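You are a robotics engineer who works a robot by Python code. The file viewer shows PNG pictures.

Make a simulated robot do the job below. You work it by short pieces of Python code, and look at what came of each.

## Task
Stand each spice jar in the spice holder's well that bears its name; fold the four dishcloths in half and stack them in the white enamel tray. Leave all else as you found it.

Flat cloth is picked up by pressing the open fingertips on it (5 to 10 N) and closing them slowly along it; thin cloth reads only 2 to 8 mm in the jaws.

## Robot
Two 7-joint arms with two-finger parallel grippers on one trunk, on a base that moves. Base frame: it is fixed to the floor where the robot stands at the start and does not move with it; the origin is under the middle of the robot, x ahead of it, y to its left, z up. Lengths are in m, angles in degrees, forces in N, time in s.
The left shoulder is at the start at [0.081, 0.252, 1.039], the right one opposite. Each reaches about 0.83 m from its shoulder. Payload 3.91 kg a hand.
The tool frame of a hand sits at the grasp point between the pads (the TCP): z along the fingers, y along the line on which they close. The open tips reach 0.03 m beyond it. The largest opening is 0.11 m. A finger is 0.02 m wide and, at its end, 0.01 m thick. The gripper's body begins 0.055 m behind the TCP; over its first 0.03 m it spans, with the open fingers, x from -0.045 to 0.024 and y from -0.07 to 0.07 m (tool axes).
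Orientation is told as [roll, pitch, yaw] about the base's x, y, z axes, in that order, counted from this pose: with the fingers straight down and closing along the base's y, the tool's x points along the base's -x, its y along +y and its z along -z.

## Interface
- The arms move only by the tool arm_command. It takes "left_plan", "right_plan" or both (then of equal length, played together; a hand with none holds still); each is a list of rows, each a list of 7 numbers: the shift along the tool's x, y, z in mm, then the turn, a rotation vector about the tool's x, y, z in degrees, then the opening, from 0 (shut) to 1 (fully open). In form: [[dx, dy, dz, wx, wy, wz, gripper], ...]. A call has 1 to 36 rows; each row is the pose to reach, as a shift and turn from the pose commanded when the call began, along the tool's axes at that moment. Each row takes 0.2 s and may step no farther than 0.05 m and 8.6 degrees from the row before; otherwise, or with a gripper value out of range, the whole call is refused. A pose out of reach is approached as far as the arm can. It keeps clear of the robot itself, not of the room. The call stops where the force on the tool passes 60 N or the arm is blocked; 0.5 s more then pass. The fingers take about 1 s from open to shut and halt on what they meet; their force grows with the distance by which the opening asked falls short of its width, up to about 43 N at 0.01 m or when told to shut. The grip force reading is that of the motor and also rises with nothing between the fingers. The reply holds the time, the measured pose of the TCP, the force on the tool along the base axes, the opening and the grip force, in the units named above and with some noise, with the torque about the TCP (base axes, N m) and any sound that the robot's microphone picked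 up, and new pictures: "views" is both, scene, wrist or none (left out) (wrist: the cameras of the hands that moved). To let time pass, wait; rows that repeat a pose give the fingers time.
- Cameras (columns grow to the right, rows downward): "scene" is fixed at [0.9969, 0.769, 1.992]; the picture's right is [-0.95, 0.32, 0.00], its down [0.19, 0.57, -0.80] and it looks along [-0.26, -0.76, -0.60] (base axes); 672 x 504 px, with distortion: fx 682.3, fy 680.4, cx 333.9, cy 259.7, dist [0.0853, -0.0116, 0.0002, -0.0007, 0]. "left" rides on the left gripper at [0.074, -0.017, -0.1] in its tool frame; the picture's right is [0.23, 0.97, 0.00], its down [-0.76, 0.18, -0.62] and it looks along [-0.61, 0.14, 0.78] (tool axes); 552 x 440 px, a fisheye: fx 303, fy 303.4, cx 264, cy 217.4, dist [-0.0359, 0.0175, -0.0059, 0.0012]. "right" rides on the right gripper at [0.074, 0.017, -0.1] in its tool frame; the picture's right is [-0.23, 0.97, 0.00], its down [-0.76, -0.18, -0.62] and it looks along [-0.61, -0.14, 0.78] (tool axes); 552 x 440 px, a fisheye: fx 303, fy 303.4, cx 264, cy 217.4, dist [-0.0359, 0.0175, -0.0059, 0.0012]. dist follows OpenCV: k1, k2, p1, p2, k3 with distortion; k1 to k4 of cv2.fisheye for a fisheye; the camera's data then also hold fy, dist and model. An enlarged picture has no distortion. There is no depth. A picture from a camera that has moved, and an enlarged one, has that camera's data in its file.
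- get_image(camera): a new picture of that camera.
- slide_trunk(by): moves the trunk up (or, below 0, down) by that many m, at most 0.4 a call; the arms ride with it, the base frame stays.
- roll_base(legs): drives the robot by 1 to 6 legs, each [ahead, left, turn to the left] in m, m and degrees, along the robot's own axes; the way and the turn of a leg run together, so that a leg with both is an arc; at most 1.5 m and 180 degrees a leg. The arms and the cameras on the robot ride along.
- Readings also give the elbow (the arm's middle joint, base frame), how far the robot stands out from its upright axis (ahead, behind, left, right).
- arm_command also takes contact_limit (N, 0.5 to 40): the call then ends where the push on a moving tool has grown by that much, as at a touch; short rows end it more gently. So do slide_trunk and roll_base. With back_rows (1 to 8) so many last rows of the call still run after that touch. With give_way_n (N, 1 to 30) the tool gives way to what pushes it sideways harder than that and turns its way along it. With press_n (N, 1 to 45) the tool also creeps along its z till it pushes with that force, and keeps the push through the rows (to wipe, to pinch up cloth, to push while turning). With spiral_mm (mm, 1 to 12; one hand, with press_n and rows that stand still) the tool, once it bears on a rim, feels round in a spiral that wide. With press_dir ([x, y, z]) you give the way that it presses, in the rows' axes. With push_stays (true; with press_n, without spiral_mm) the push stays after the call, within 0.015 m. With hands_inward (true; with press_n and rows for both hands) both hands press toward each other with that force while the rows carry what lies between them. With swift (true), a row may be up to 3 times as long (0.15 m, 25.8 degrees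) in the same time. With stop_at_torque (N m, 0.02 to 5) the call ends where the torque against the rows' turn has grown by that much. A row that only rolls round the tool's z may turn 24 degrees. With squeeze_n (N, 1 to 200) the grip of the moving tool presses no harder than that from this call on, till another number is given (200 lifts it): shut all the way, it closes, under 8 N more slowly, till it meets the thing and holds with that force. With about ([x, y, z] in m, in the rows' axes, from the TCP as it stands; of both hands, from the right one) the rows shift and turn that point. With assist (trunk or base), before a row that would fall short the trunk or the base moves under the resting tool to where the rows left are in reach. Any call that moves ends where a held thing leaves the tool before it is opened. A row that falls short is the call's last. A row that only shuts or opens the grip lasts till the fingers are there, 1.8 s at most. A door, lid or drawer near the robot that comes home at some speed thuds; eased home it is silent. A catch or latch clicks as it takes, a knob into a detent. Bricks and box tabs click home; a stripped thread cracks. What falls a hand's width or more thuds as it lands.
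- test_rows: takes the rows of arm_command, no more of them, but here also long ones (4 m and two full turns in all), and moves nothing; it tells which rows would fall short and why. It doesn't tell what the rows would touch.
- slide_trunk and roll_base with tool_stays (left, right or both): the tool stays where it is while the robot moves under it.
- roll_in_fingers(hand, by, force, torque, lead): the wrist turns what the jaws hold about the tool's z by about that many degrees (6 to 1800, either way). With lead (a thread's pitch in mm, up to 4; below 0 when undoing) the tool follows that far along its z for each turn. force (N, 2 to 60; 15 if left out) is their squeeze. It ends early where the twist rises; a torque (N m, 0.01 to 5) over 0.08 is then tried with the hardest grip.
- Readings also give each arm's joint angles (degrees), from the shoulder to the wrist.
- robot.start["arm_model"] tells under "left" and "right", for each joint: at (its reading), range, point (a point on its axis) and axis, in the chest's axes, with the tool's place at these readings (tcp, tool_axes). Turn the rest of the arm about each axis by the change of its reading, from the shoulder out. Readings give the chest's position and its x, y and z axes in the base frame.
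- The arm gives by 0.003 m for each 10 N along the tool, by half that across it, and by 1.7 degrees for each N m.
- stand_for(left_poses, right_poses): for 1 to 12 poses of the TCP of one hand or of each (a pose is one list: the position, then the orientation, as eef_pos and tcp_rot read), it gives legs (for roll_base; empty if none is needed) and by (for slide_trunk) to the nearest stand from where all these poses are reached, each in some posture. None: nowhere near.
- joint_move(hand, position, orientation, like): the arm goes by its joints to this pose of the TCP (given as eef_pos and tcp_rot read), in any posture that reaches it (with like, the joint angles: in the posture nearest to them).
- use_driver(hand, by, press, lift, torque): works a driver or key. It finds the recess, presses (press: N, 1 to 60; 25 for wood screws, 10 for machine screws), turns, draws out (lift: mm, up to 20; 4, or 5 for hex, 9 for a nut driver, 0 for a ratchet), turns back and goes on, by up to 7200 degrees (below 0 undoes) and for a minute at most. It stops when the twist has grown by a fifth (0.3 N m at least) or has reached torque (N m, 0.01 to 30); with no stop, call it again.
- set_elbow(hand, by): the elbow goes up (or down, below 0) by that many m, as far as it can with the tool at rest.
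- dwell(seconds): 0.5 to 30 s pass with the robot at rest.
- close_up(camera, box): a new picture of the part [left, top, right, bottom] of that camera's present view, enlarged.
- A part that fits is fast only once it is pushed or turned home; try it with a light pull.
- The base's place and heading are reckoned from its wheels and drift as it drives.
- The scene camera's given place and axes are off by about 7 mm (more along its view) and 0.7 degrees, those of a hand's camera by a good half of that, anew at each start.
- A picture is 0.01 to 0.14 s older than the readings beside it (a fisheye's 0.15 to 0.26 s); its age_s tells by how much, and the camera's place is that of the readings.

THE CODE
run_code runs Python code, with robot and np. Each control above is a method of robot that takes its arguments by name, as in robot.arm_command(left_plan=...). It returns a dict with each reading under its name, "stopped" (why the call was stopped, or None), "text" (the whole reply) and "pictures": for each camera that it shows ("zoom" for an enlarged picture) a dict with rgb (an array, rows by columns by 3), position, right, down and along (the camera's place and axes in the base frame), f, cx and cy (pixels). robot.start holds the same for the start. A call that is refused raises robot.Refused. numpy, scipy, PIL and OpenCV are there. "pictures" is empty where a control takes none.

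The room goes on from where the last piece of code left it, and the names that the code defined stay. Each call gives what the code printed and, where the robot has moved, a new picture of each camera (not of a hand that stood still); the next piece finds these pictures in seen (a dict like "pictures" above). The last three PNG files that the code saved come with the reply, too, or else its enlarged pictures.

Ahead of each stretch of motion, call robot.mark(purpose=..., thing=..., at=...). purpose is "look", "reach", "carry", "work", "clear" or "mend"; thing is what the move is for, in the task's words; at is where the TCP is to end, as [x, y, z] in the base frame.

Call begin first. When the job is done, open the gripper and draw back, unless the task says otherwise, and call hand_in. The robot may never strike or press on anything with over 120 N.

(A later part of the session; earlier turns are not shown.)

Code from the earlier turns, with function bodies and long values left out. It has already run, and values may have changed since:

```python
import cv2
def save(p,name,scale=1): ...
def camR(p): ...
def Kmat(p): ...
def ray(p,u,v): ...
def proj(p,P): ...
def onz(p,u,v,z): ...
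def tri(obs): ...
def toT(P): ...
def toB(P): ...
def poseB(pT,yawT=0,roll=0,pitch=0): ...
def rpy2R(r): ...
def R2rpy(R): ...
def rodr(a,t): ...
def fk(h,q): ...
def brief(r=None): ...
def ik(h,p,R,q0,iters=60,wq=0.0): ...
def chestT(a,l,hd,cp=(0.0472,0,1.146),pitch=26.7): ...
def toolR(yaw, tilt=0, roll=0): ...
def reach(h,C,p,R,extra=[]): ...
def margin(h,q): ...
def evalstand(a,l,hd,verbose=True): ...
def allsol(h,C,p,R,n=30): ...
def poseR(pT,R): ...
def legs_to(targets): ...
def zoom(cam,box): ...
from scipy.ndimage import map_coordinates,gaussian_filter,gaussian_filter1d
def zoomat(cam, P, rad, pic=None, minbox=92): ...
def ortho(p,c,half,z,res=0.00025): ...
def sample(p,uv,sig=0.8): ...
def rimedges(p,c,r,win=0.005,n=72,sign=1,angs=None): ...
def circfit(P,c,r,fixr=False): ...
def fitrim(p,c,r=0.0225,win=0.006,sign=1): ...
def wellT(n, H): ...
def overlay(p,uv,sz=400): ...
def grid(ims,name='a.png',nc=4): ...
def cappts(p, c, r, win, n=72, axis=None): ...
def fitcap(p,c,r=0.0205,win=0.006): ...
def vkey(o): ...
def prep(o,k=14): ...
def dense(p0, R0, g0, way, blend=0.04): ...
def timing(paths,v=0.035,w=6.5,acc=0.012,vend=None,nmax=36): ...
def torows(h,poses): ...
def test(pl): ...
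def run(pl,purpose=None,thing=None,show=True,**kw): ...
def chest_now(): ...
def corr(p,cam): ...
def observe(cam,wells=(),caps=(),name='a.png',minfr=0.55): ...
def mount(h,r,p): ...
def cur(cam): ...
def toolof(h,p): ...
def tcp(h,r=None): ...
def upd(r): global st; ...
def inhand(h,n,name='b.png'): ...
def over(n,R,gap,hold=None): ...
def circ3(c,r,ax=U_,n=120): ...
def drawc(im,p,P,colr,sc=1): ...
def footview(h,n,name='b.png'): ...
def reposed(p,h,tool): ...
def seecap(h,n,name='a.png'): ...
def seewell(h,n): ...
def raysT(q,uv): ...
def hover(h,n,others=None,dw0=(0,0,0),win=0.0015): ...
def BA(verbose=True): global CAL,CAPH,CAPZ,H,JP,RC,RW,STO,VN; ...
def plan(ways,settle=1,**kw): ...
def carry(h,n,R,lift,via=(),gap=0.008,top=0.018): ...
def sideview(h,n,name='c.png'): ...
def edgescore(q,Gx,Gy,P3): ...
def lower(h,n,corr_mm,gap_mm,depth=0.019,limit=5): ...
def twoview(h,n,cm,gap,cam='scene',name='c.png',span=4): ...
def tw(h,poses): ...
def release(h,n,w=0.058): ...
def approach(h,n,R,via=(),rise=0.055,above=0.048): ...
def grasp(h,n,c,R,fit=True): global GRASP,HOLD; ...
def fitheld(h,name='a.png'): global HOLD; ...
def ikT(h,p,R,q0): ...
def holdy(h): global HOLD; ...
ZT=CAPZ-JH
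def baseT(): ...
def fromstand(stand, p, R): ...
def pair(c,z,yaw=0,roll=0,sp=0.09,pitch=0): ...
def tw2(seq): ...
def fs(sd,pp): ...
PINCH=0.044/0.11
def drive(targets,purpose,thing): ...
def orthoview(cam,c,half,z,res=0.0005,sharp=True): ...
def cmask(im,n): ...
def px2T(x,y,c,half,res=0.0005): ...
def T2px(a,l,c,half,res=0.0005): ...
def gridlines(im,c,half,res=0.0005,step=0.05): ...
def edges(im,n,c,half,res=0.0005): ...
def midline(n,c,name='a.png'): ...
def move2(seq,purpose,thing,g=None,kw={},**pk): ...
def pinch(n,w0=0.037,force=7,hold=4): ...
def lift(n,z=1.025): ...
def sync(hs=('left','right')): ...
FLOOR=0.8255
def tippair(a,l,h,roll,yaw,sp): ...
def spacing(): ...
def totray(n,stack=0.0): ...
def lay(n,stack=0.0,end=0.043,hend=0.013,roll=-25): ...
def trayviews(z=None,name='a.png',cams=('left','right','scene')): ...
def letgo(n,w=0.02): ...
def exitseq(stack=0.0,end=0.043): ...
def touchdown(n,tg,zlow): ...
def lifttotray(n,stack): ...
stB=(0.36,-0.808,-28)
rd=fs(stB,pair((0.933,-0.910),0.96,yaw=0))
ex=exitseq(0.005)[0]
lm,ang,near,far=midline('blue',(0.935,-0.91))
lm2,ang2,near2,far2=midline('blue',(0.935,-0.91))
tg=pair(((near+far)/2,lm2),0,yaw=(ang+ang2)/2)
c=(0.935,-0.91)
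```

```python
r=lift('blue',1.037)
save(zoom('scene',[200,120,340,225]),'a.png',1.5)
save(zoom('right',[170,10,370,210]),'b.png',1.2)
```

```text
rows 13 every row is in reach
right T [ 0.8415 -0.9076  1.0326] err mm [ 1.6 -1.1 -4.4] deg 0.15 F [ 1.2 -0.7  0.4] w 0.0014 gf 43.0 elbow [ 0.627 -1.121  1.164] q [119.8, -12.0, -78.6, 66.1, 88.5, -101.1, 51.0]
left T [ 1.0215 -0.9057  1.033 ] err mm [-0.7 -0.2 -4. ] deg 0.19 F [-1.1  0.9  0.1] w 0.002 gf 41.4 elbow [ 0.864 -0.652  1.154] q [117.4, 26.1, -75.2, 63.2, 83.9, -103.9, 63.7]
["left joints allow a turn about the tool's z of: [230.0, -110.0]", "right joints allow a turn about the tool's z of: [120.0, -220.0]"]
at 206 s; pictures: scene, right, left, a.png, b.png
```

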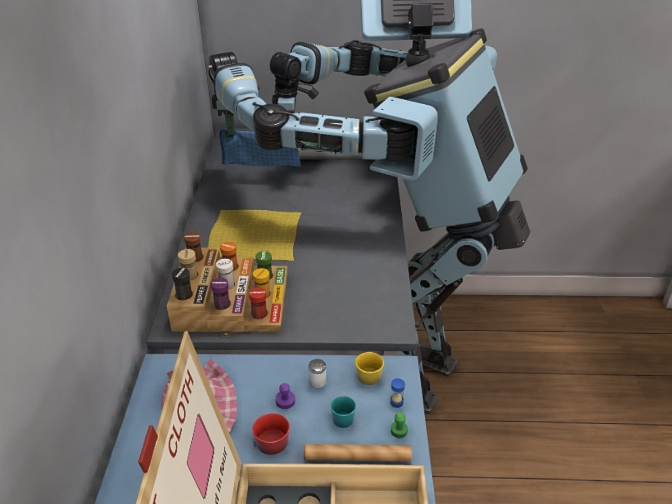

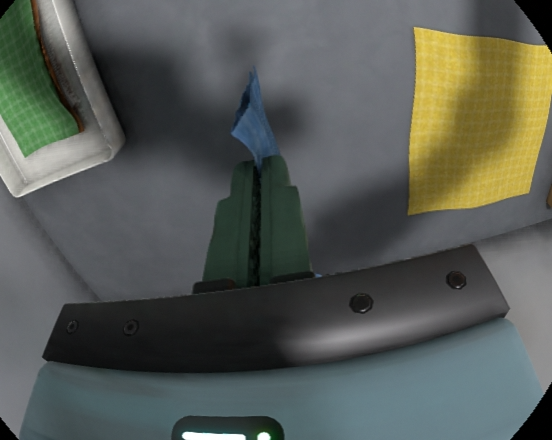

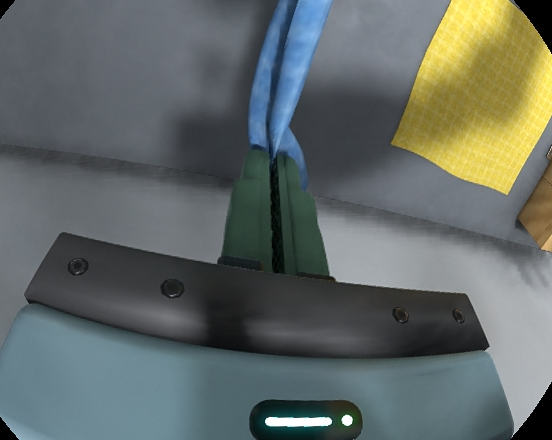

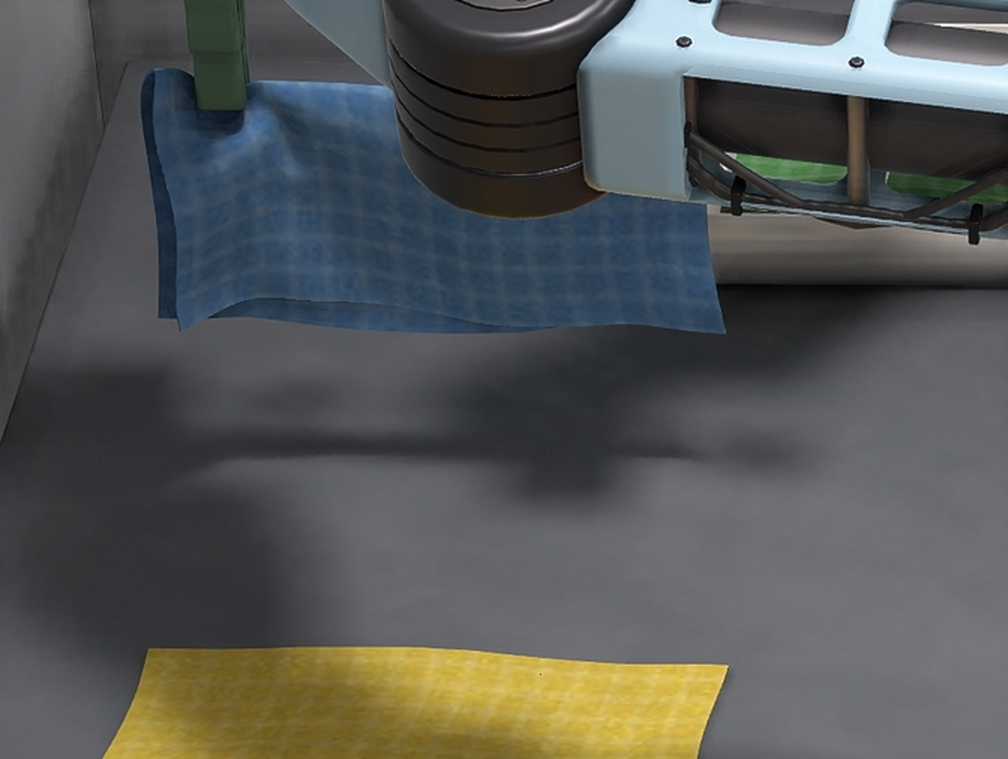

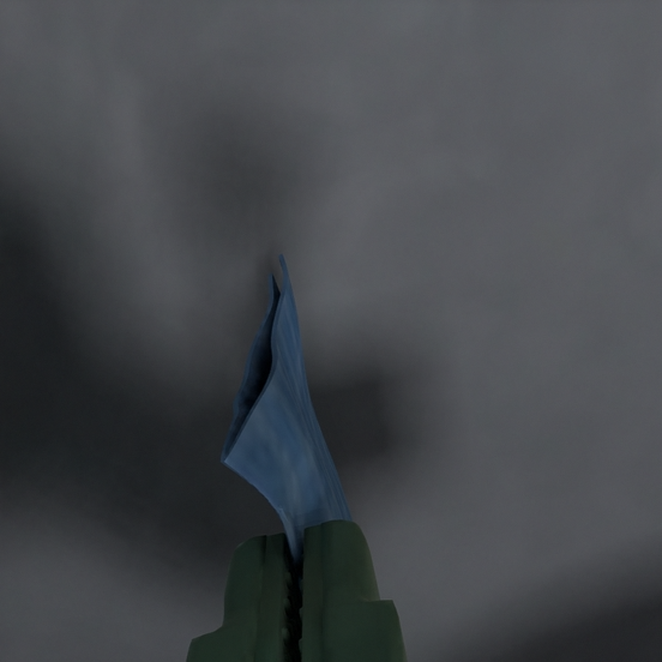

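```python
r=drive([(0.302,-0.731,-55.3)],'carry','blue dishcloth')
def trayfit(name='a.png'):
    ct2=(0.70,-1.183);grid([gridlines(orthoview(cam,ct2,(0.2,0.14),ZT+0.038,0.0005),ct2,(0.2,0.14),0.0005) for cam in ('left','right')],name,nc=2)
trayfit()
```

```text
legs [[-0.094, 0.0214, -27.7]] stopped None base [  0.303  -0.734 -55.2  ]
left [ 0.8426 -1.1273  1.0327] F [-0.1  0.4  0. ] w 0.002 elbow [ 0.824 -0.828  1.153]
right [ 0.6837 -1.0424  1.0345] F [ 1.5 -1.  -0.9] w 0.0014 elbow [ 0.394 -1.135  1.164]
at 208 s; pictures: scene, right, left, a.png
```

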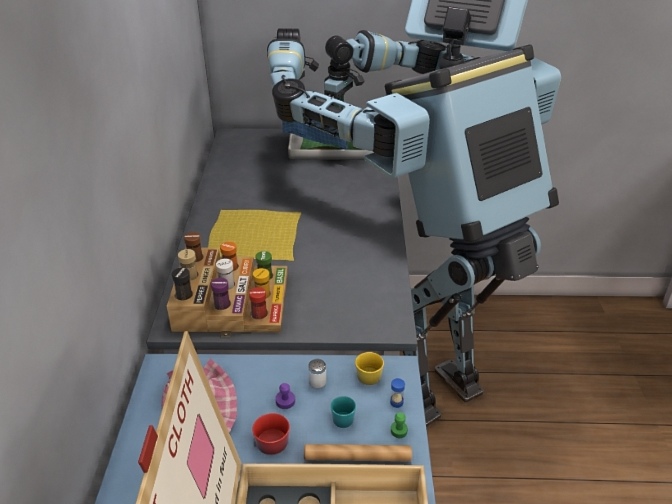

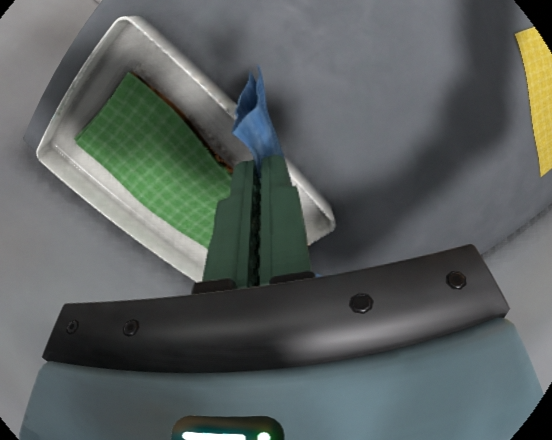

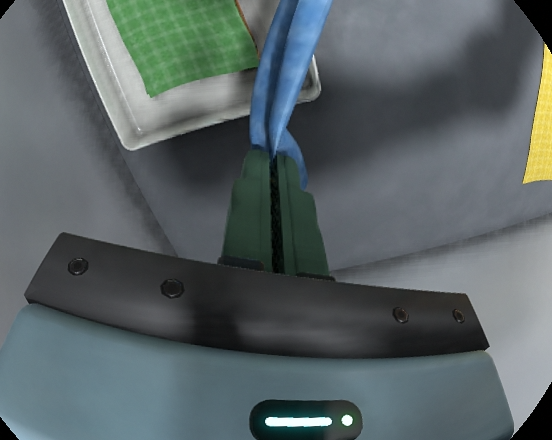

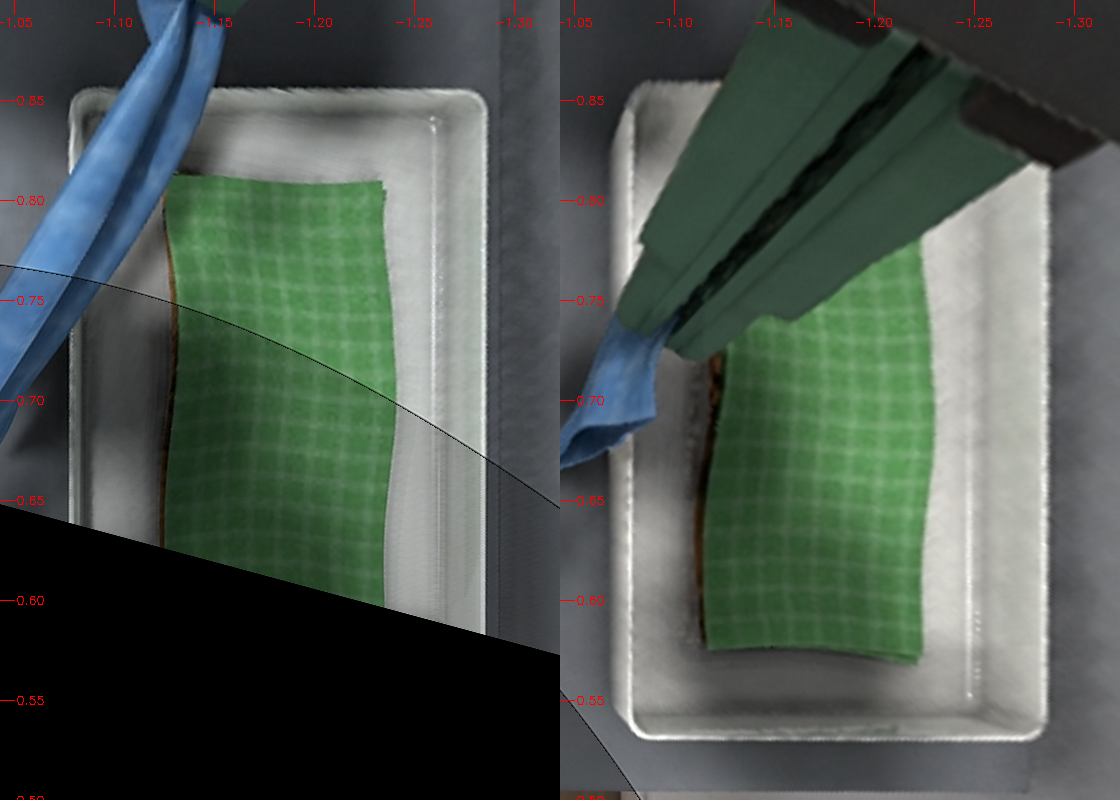

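```python
TRAY=dict(a=0.6925,l=-1.180,yaw=-0.2)
def totray2(n,stack):
    sp=spacing()-0.0008;a,l,y=TRAY['a'],TRAY['l'],TRAY['yaw']
    seq=[dict(tippair(a+0.004,l-0.045,0.170,-22,y-2,sp),b=0.03),tippair(a,l-0.077,0.124+stack,-25,y,sp)]
    return move2(seq,'carry',n+' dishcloth',g=0.0,v=0.02,w=4,acc=0.004,vend=0.003,settle=1)
r=totray2('blue',0.005)
trayviews(z=FLOOR+0.016,cams=('left','right'))
```

```text
rows 18 every row is in reach
right T [ 0.6028 -1.2451  0.9796] err mm [-0.4 -0.2 -0.3] deg 0.18 F [ 0.   0.9 -0.4] w 0.0014 gf 43.4 elbow [ 0.299 -1.22   1.157] q [119.9, 9.8, -92.7, 80.4, 69.4, -95.0, 14.8]
left T [ 0.7827 -1.244   0.9805] err mm [0.9 1.5 0.6] deg 0.31 F [-0.1  0.5  0. ] w 0.002 gf 41.7 elbow [ 0.795 -0.858  1.104] q [108.6, 18.7, -71.7, 63.9, 72.7, -75.7, 98.1]
["left joints allow a turn about the tool's z of: [270.0, -80.0]", "right joints allow a turn about the tool's z of: [170.0, -190.0]"]
at 213 s; pictures: scene, right, left, a.png
```

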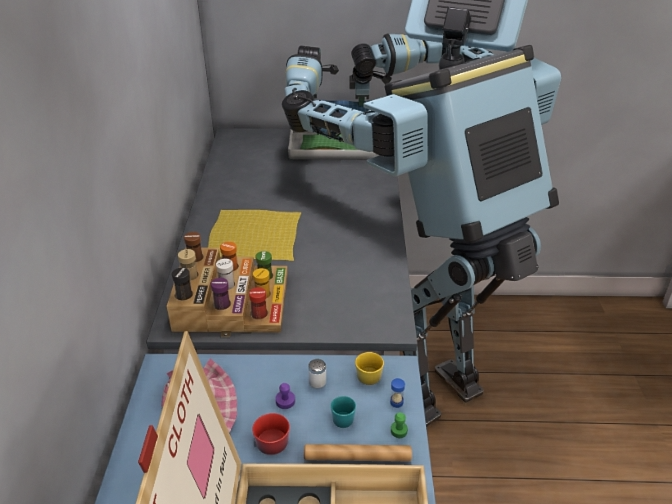

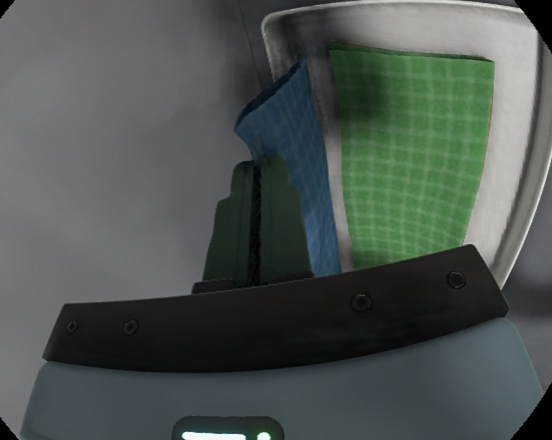

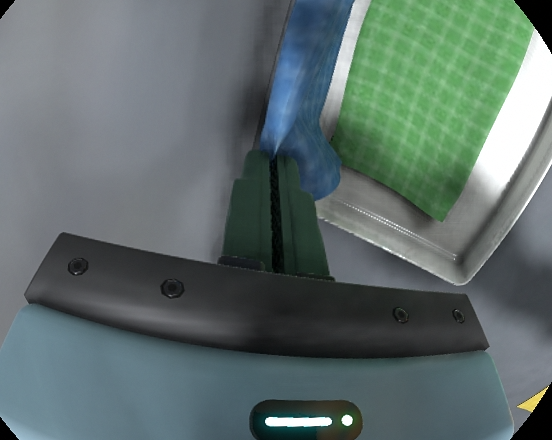

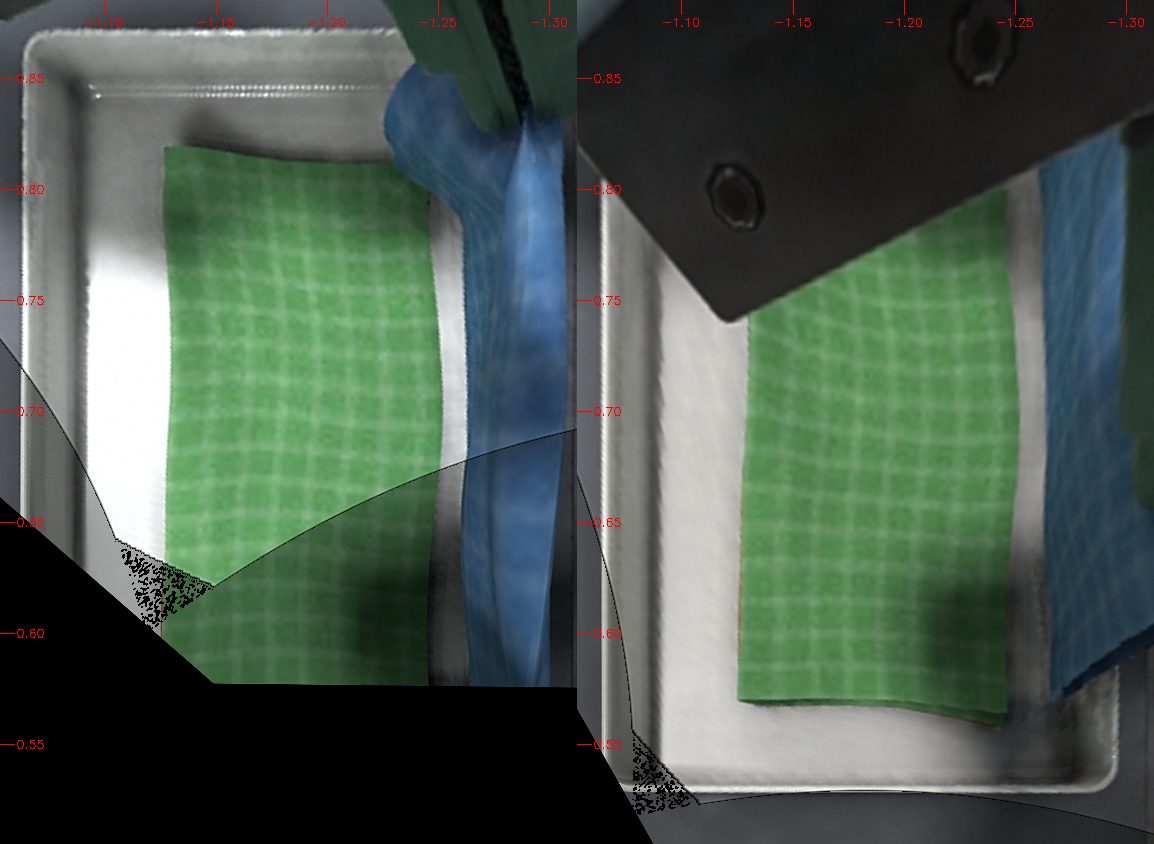

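```python
save(zoom('left',[230,80,390,240]),'b.png',1.3)
def lay2(n,s0,s1,end=0.043):
    sp=spacing();a,l,y=TRAY['a'],TRAY['l'],TRAY['yaw']
    pts=[(-0.066,0.107+s0),(-0.025,0.093+s0),(0.012,0.060+s0),(0.033,0.030+s1),(end,0.013+s1)]
    seq=[dict(tippair(a,l+dl,h,-25,y,sp),b=0.02) for dl,h in pts]
    return move2(seq,'carry',n+' dishcloth',g=0.0,v=0.012,acc=0.005,vend=0.003,settle=1)
r=lay2('blue',0.004,0.010,end=0.046)
trayviews(z=FLOOR+0.012,cams=('left','right'))
```

```text
rows 17 every row is in reach
right T [ 0.6026 -1.121   0.8737] err mm [ 0.   0.9 -0.2] deg 0.25 F [ 0.  -0.3  0.1] w 0.0014 gf 43.6 elbow [ 0.337 -1.19   1.099] q [110.3, 1.6, -99.5, 90.4, 63.2, -95.0, 35.7]
left T [ 0.7817 -1.1245  0.8741] err mm [-0.8 -2.   0.2] deg 0.3 F [-0.6 -0.   0. ] w 0.002 gf 41.0 elbow [ 0.851 -0.743  1.043] q [94.0, 40.0, -74.5, 95.0, 65.4, -68.2, 108.4]
["left joints allow a turn about the tool's z of: [290.0, -120.0]", "right joints allow a turn about the tool's z of: [150.0, -210.0]"]
at 217 s; pictures: scene, right, left, b.png, a.png
```

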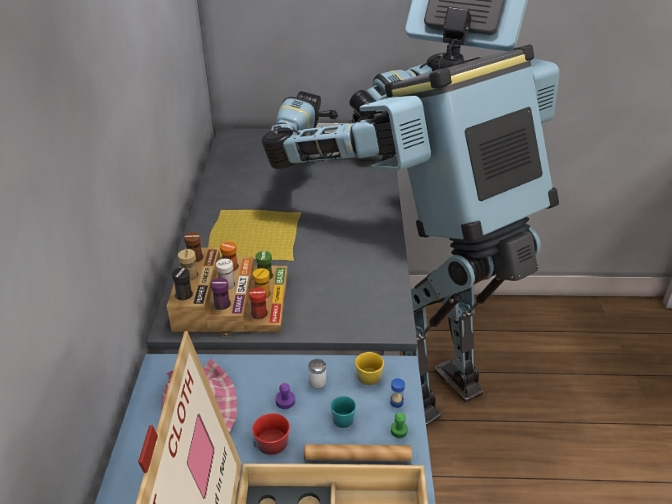

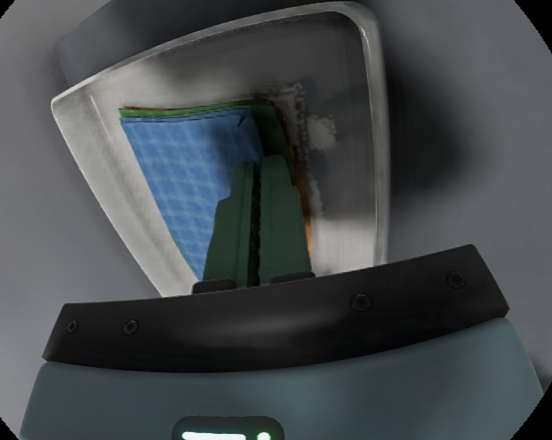

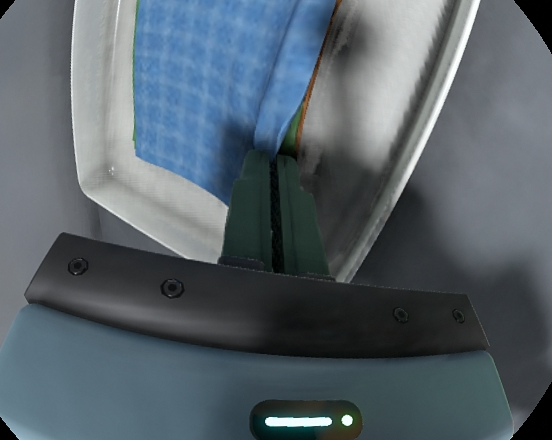

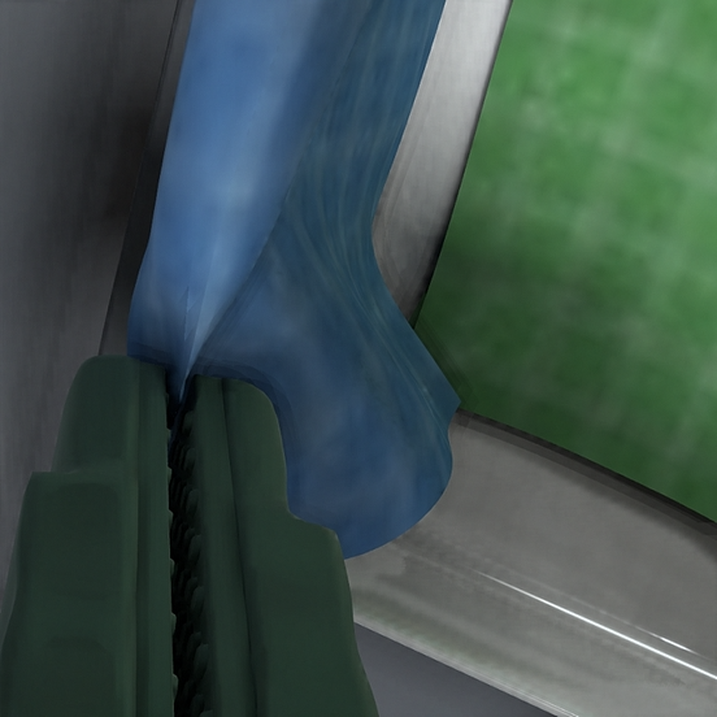

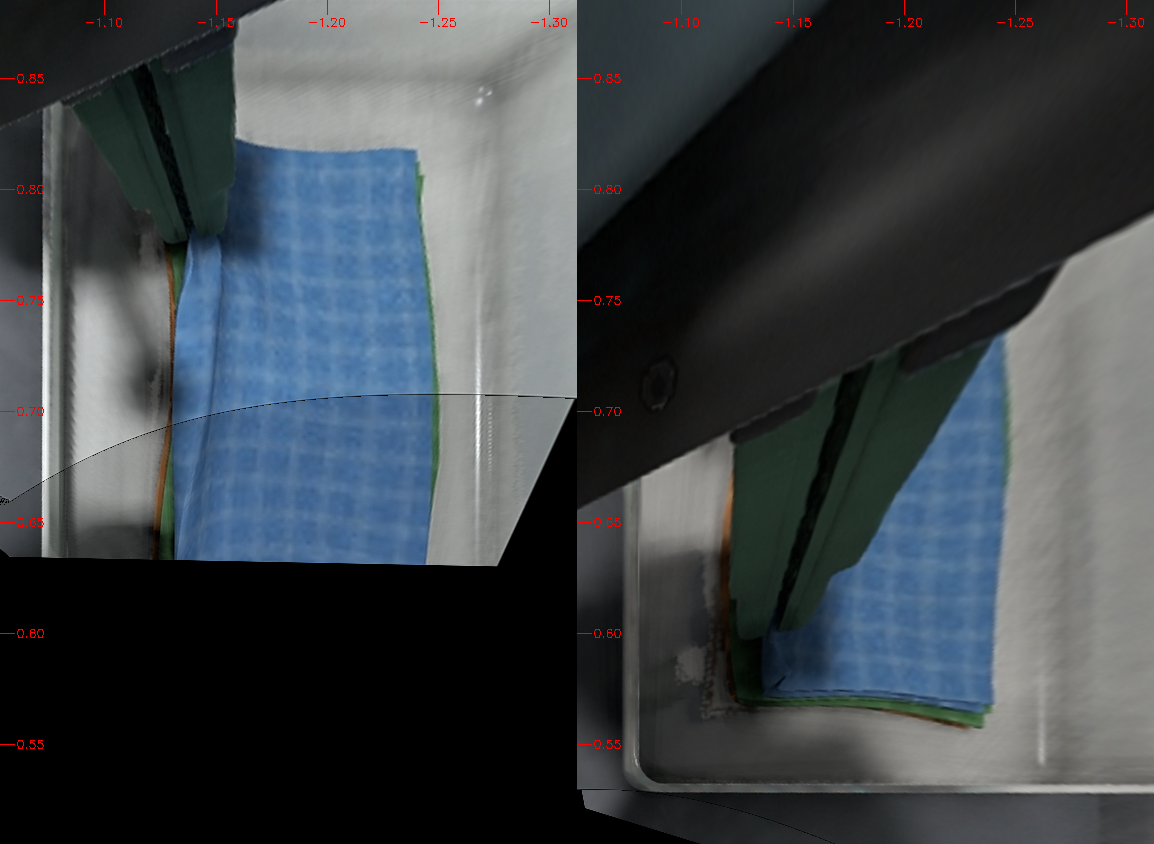

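```python
p=zoom('left',[110,90,250,230]);save(p,'a.png',1.6)
p=zoom('right',[100,80,300,200]);save(p,'b.png',1.4)
```

```text
at 217 s; pictures: a.png, b.png
```

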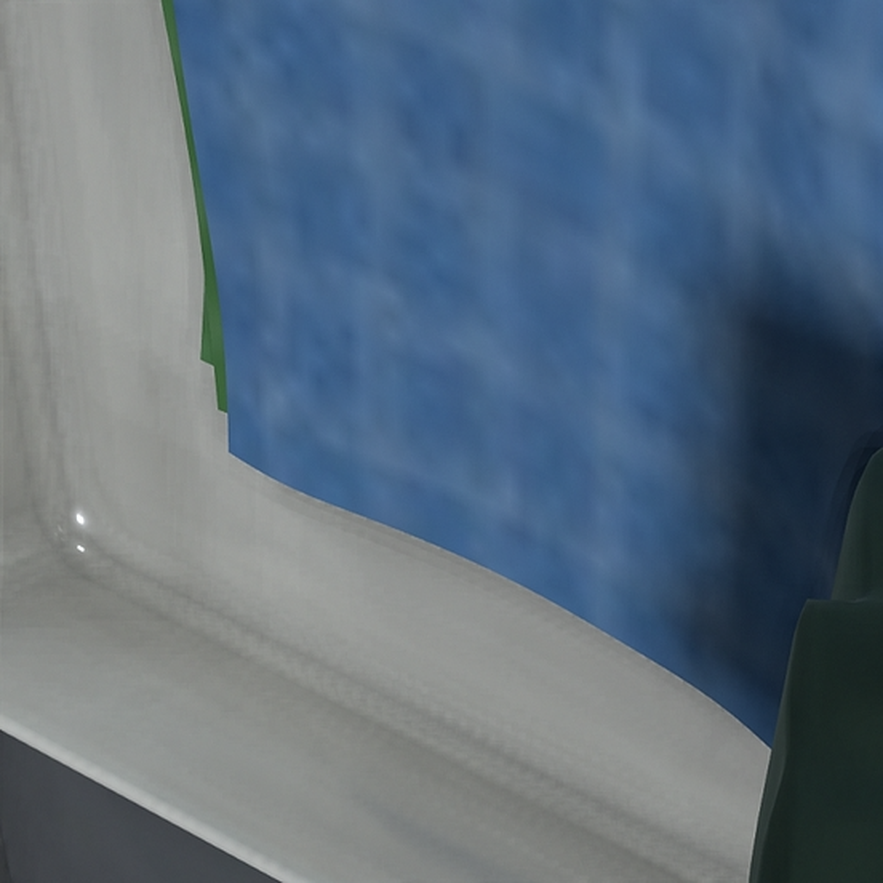

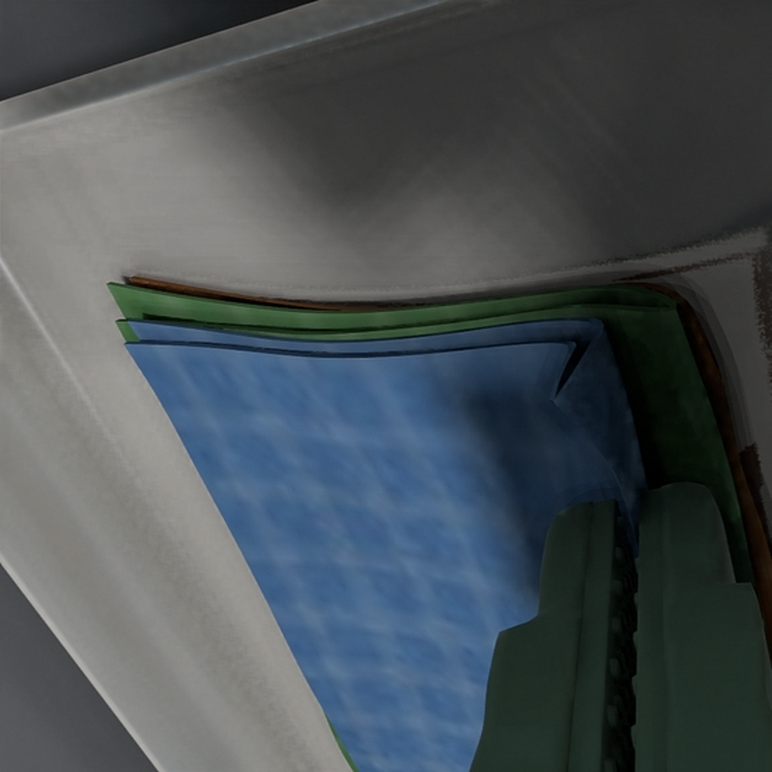

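```python
letgo('blue')
stY=(0.36,-0.524,-28)
rd=fs(stY,pair((0.931,-0.623),0.965,yaw=-2))
ex=exitseq(0.010,0.046)[0]
r=move2([dict(ex,b=0.03),rd],'reach','yellow dishcloth',g=PINCH,settle=0,v=0.03,acc=0.005)
trayviews(z=FLOOR+0.012,name='b.png',cams=('left','right'))
```

```text
rows 13 every row is in reach
right T [ 0.6863 -1.0388  0.9647] err mm [-0.2  1.1 -0.3] deg 0.51 F [ 1.4 -0.3  0. ] w 0.0442 gf 0.1 elbow [ 0.393 -1.13   1.114] q [110.6, -12.4, -79.3, 67.5, 79.6, -98.9, 52.5]
left T [ 0.8448 -1.1279  0.9661] err mm [1.3 0.1 1.1] deg 0.31 F [-0.1 -0.3 -0.9] w 0.0432 gf 0.0 elbow [ 0.827 -0.82   1.122] q [111.7, 27.5, -77.9, 65.3, 82.1, -97.1, 63.1]
["left joints allow a turn about the tool's z of: [230.0, -110.0]", "right joints allow a turn about the tool's z of: [120.0, -220.0]"]
at 221 s; pictures: scene, right, left, b.png
```

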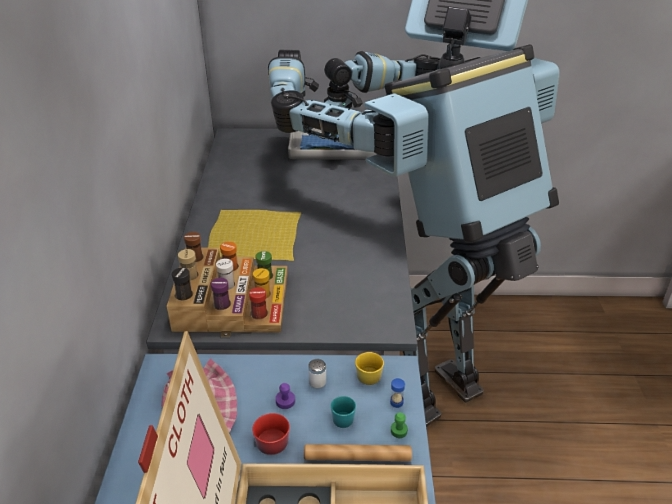

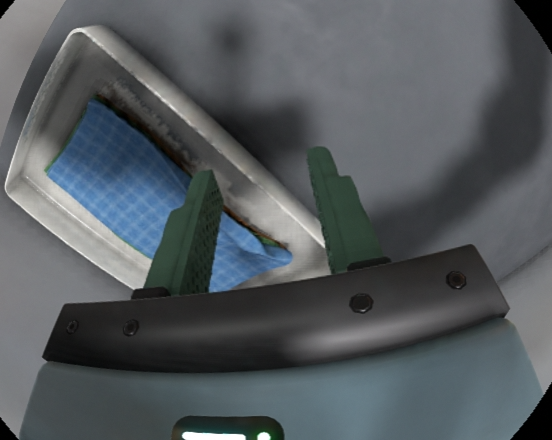

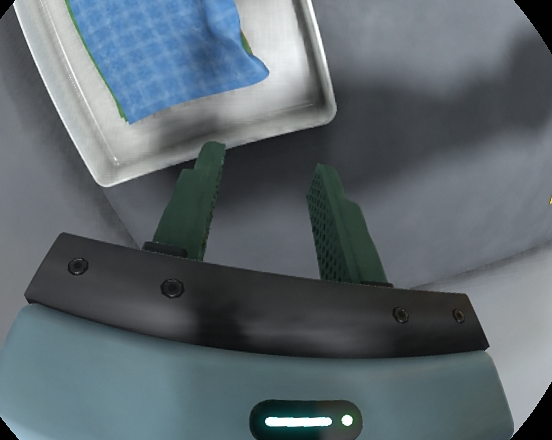

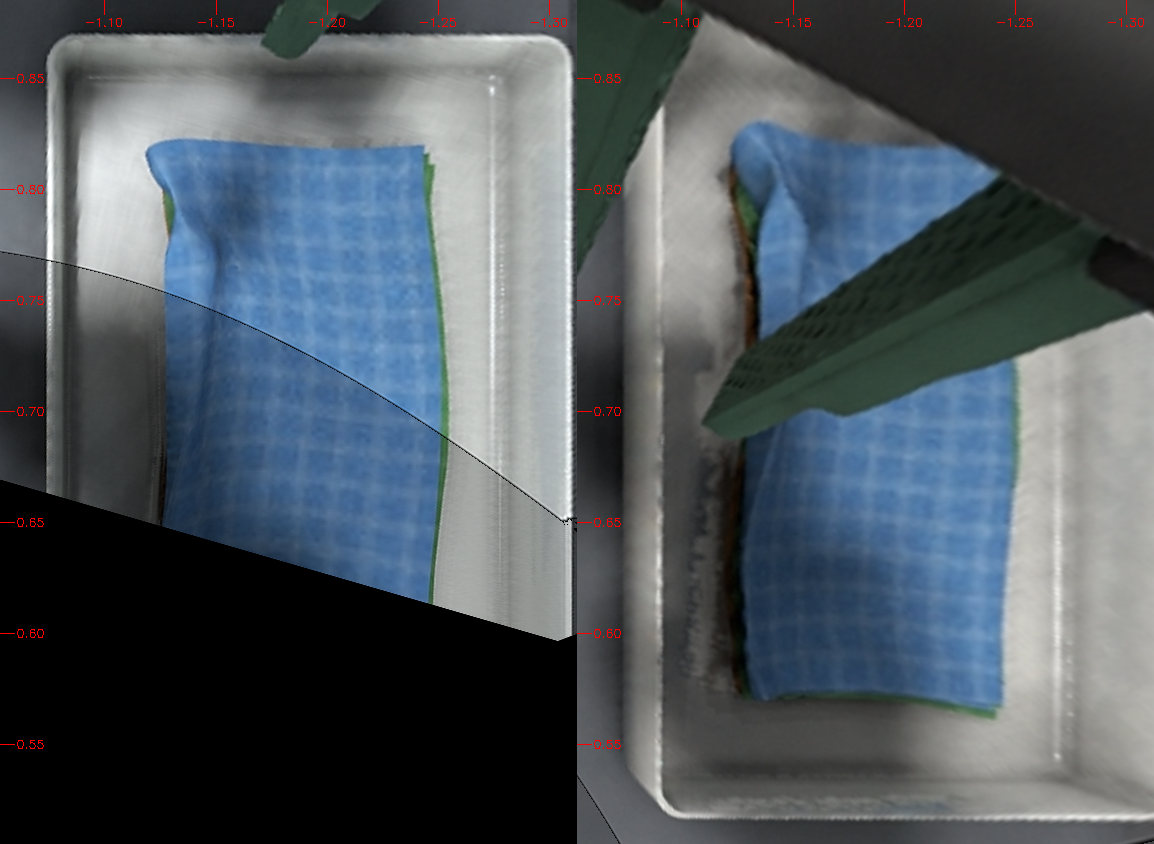

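```python
def zoompts(cam,P):
    pc=corr(cur(cam),cam);uv=proj(pc,toB(np.array(P)));Hh,W=pc['rgb'].shape[:2]
    return corr(zoom(cam,[max(0,uv[:,0].min()),max(0,uv[:,1].min()),min(W,uv[:,0].max()),min(Hh,uv[:,1].max())]),cam)
box=[[a,l,z] for a in (0.73,0.84) for l in (-1.11,-1.2) for z in (0.83,0.86)]
qL=zoompts('left',box);qR=zoompts('right',box)
grid([cv2.resize(qL['rgb'],(800,800)),cv2.resize(qR['rgb'],(800,800))],nc=2)
def sweep(qa,qb,c,half,zs,res=0.0005,win=15):
    best=None;cost=[]
    def hp(im):
        g=im.astype(np.float32).sum(2);g=gaussian_filter(g,1)-gaussian_filter(g,6);return g
    for z in zs:
        A=hp(ortho(qa,c,half,z,res));B=hp(ortho(qb,c,half,z,res));f=lambda x:gaussian_filter(x,win/2)
        cost.append(f(A*B)/np.sqrt(f(A*A)*f(B*B)+1e-6))
    cost=np.array(cost);return zs[cost.argmax(0)],cost.max(0)
c=(0.785,-1.165);hf=(0.05,0.05)
Zm,Cm=sweep(qL,qR,c,hf,np.arange(0.826,0.868,0.001))
print(np.where(Cm>0.5,(Zm-0.829)*1000,-1)[10::15,10::15].round().astype(int))
```

```text
[[-1 21 20 -1 28 12 -1 -1  7  4  2 11 -3]
 [22 21 19 16 14 12 11 -1  9 -1 -1 -1 -1]
 [15 22 19 16 14 12 10 10  9  9 -1 10  9]
 [ 1  9 12 -1 -1 11  9  8  9  9  9  9  9]
 [-1 27  1 30 31 11  8  7  8  8  8  8  8]
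 [-2 27 27 -1 -1 11  7  7  7  7  7  7 -1]
 [-1 -1 28 27 -1 32  7  6  6  6 -1 -1 -1]
 [ 1 17 17 27 26 28 29  6  6  5  5 -1 -1]
 [ 5  4 27 25 22 25 26  6 -1 -1 -1 -1 -1]
 [ 6  6 27 24 17 25 -1 -1 -1 -1 -1 -1 -1]
 [ 8  6 26 23 19 27 -1 -1 -1 -1 -1 -1 -1]
 [-1 -1 -1 -1 -1 -1 -1 -1 -1 -1 -1 -1 -1]
 [-1 -1 -1 -1 -1 -1 -1 -1 -1 -1 -1 -1  6]]
at 221 s; pictures: a.png
```

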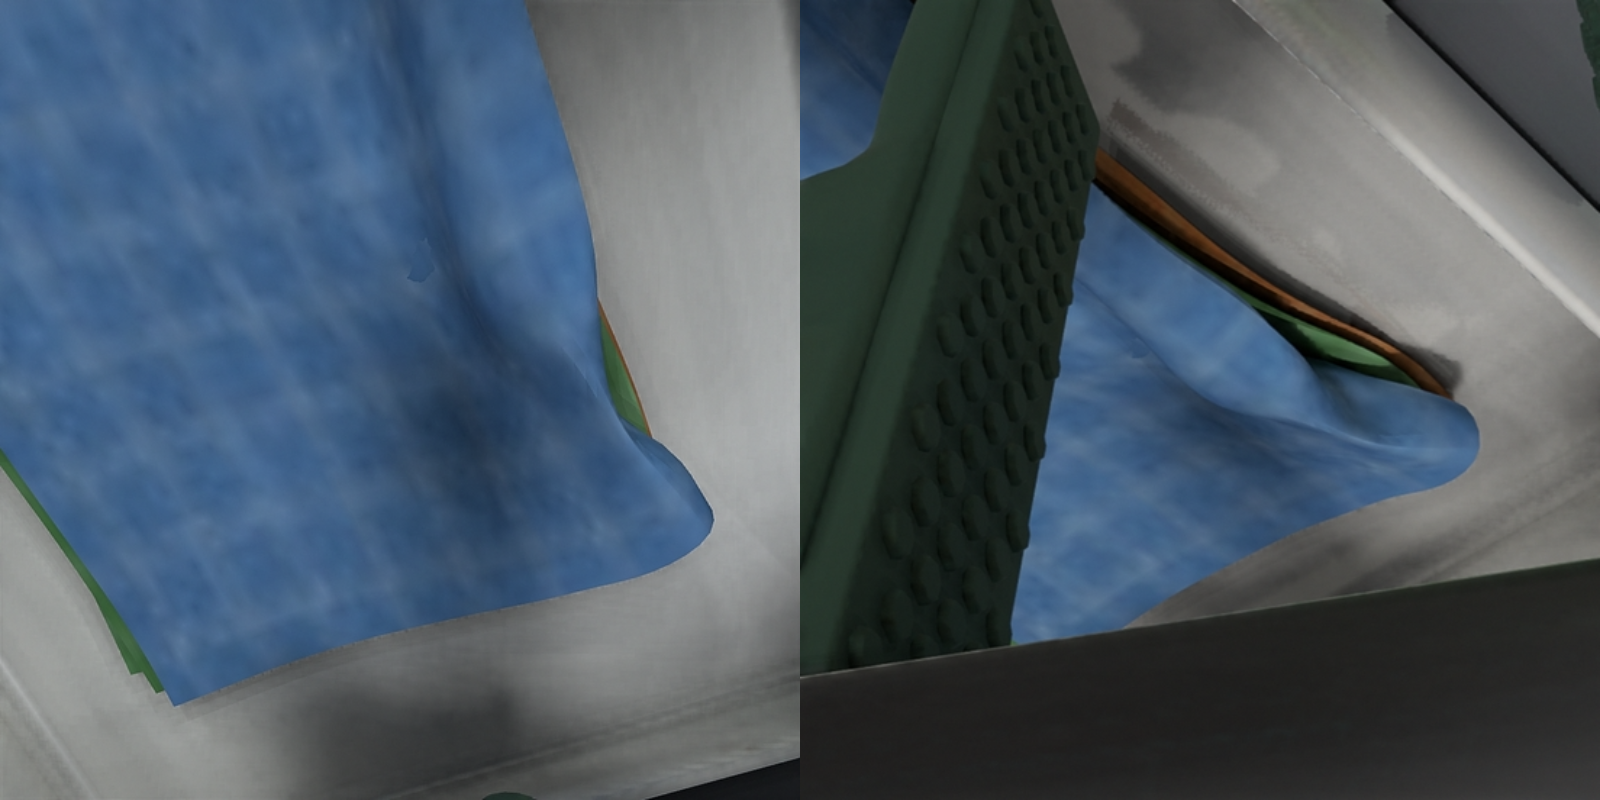

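```python
r=drive([stY],'reach','yellow dishcloth')
lm,ang,near,far=midline('yellow',(0.933,-0.622))
box=[[a,l,z] for a in (0.72,0.86) for l in (-1.10,-1.27) for z in (0.83,0.86)]
try: save(zoompts('left',box),'b.png',1.5)
except Exception as e: print(e)
save(zoom('scene',[280,112,392,170]),'c.png',1.5)
```

```text
legs [[-0.0979, 0.1967, 27.3]] stopped None base [  0.356  -0.522 -27.4  ]
left [ 1.0219 -0.6173  0.9649] F [ 0.4 -0.4 -0.3] w 0.0432 elbow [ 0.864 -0.357  1.124]
right [ 0.8398 -0.6145  0.965 ] F [-0.8  0.2  0. ] w 0.0442 elbow [ 0.627 -0.832  1.111]
left rows 86 [(np.float64(0.87), -0.6134, 0.249), (np.float64(0.91), -0.6158, 0.252), (np.float64(0.95), -0.6188, 0.251), (np.float64(0.99), -0.6197, 0.246), (np.float64(1.03), -0.6186, 0.246)]
right rows 63 [(np.float64(0.83), -0.6116, 0.247), (np.float64(0.87), -0.6143, 0.249), (np.float64(0.91), -0.6175, 0.254)]
middle line l -0.6166 angle -2.29 near 0.8065 far 1.0565
-72 is not a number from 0 to 552
at 224 s; pictures: scene, right, left, a.png, c.png
```

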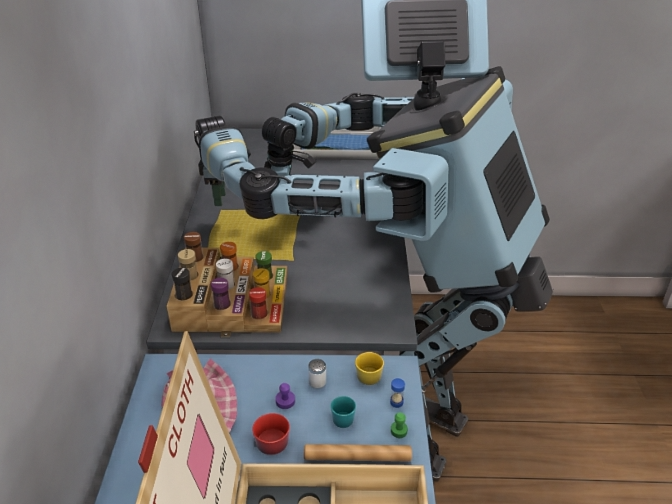

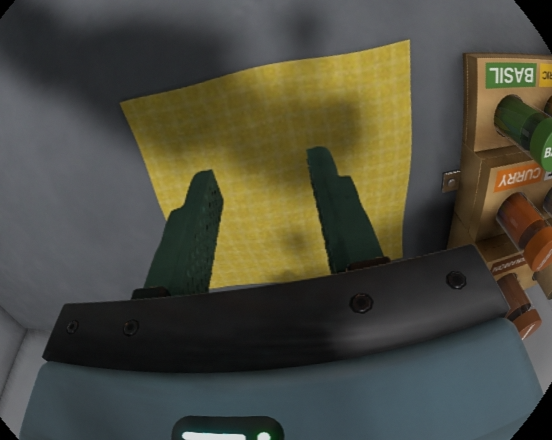

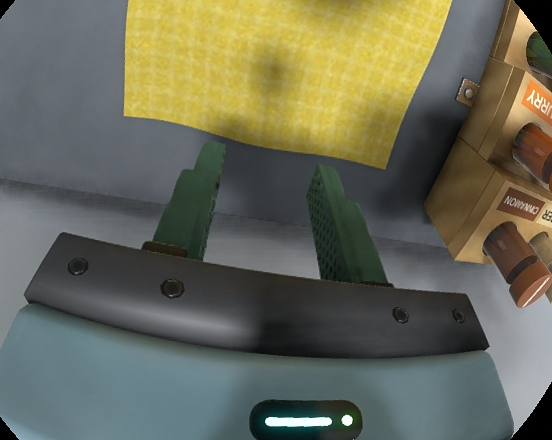

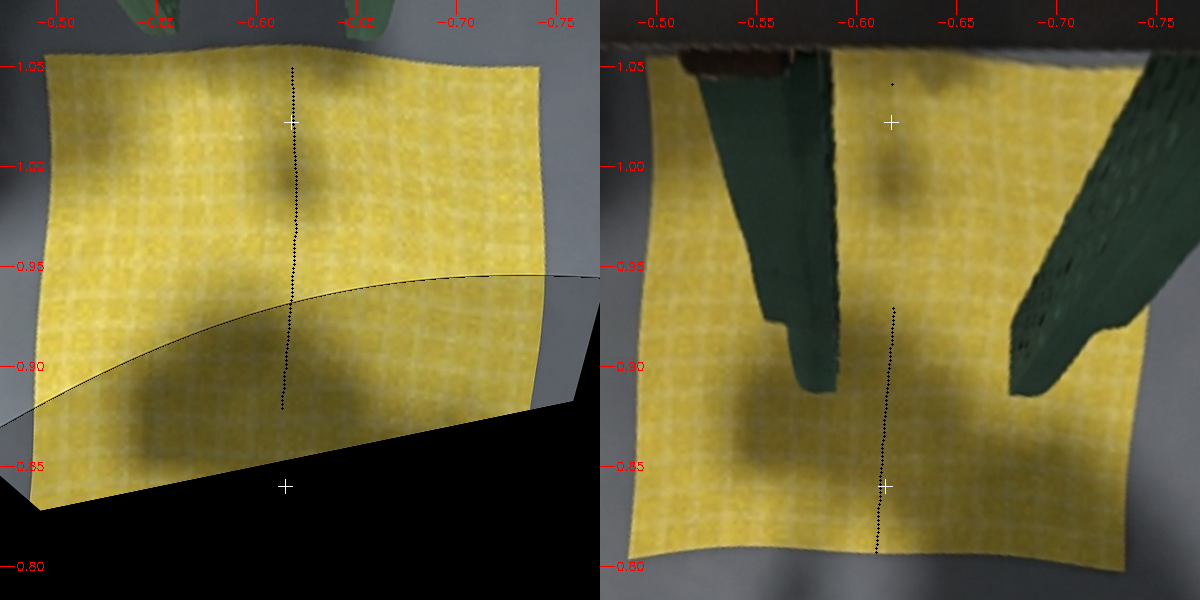

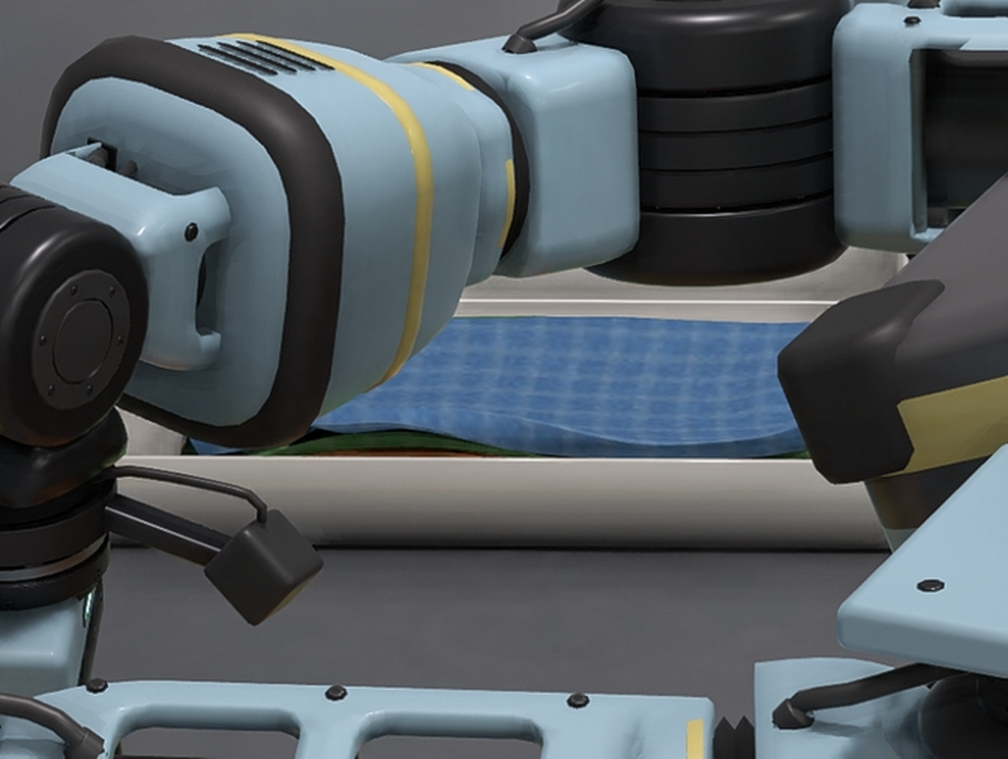

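```python
r=move2([pair(((near+far)/2,lm),0.8515+0.012,yaw=ang)],'reach','yellow dishcloth',g=PINCH,settle=1,vend=0.008)
lm2,ang2,near2,far2=midline('yellow',(0.933,-0.622))
assert abs(lm2-lm)<0.004 and abs(ang2-ang)<2
tg=pair(((near+far)/2,lm2),0,yaw=(ang+ang2)/2)
r=touchdown('yellow',tg,0.8495)
for h in ('left','right'): print(h,np.degrees(np.arcsin(tcp(h)[1][2,1])).round(2))
```

```text
rows 8 every row is in reach
right T [ 0.8419 -0.6119  0.8642] err mm [0.3 1.1 0.7] deg 0.14 F [ 0.4  0.3 -0.9] w 0.0442 gf 0.1 elbow [ 0.617 -0.823  1.058] q [100.9, -12.9, -84.9, 63.8, 72.6, -91.0, 50.8]
left T [ 1.0212 -0.6208  0.8635] err mm [-0.2 -0.5 -0. ] deg 0.28 F [-0.3 -0.4 -0.6] w 0.0432 gf 0.1 elbow [ 0.855 -0.36   1.068] q [102.5, 25.8, -79.1, 62.1, 76.8, -88.4, 60.4]
["left joints allow a turn about the tool's z of: [230.0, -110.0]", "right joints allow a turn about the tool's z of: [130.0, -220.0]"]
left rows 51 [(np.float64(0.91), -0.6188, 0.248), (np.float64(0.95), -0.6213, 0.246), (np.float64(0.99), -0.6223, 0.243), (np.float64(1.03), -0.6207, 0.242)]
right rows 57 [(np.float64(0.83), -0.6112, 0.244), (np.float64(0.87), -0.614, 0.246), (np.float64(0.91), -0.6169, 0.25)]
middle line l -0.6186 angle -3.78 near 0.806 far 1.05
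right T [ 0.8437 -0.6137  0.8519] err mm [2.  0.1 2.4] deg 0.23 F [-0.3  0.2  1.1] w 0.0442 gf 0.1 elbow [ 0.619 -0.825  1.055] q [100.6, -12.8, -86.6, 63.3, 73.1, -89.2, 51.1]
left T [ 1.0226 -0.6244  0.8516] err mm [ 1.2 -1.   2.1] deg 0.17 F [ 0.4 -0.7  0.5] w 0.0432 gf 0.0 elbow [ 0.855 -0.364  1.068] q [102.5, 25.2, -81.2, 61.1, 77.4, -86.3, 59.6]
STOPPED stopped in row 4 (right hand): the force on the tool changed by as much as was asked; the commanded pose now lies on the row's line, as far along as the tool got
["left joints allow a turn about the tool's z of: [230.0, -110.0]", "right joints allow a turn about the tool's z of: [130.0, -220.0]", "stopped in row 4 (right hand): the force on the tool changed by as much as was asked; the commanded pose now lies on the row's line, as far along as the tool got"]
left 0.09
right -0.02
at 227 s; pictures: scene, right, left, a.png
```

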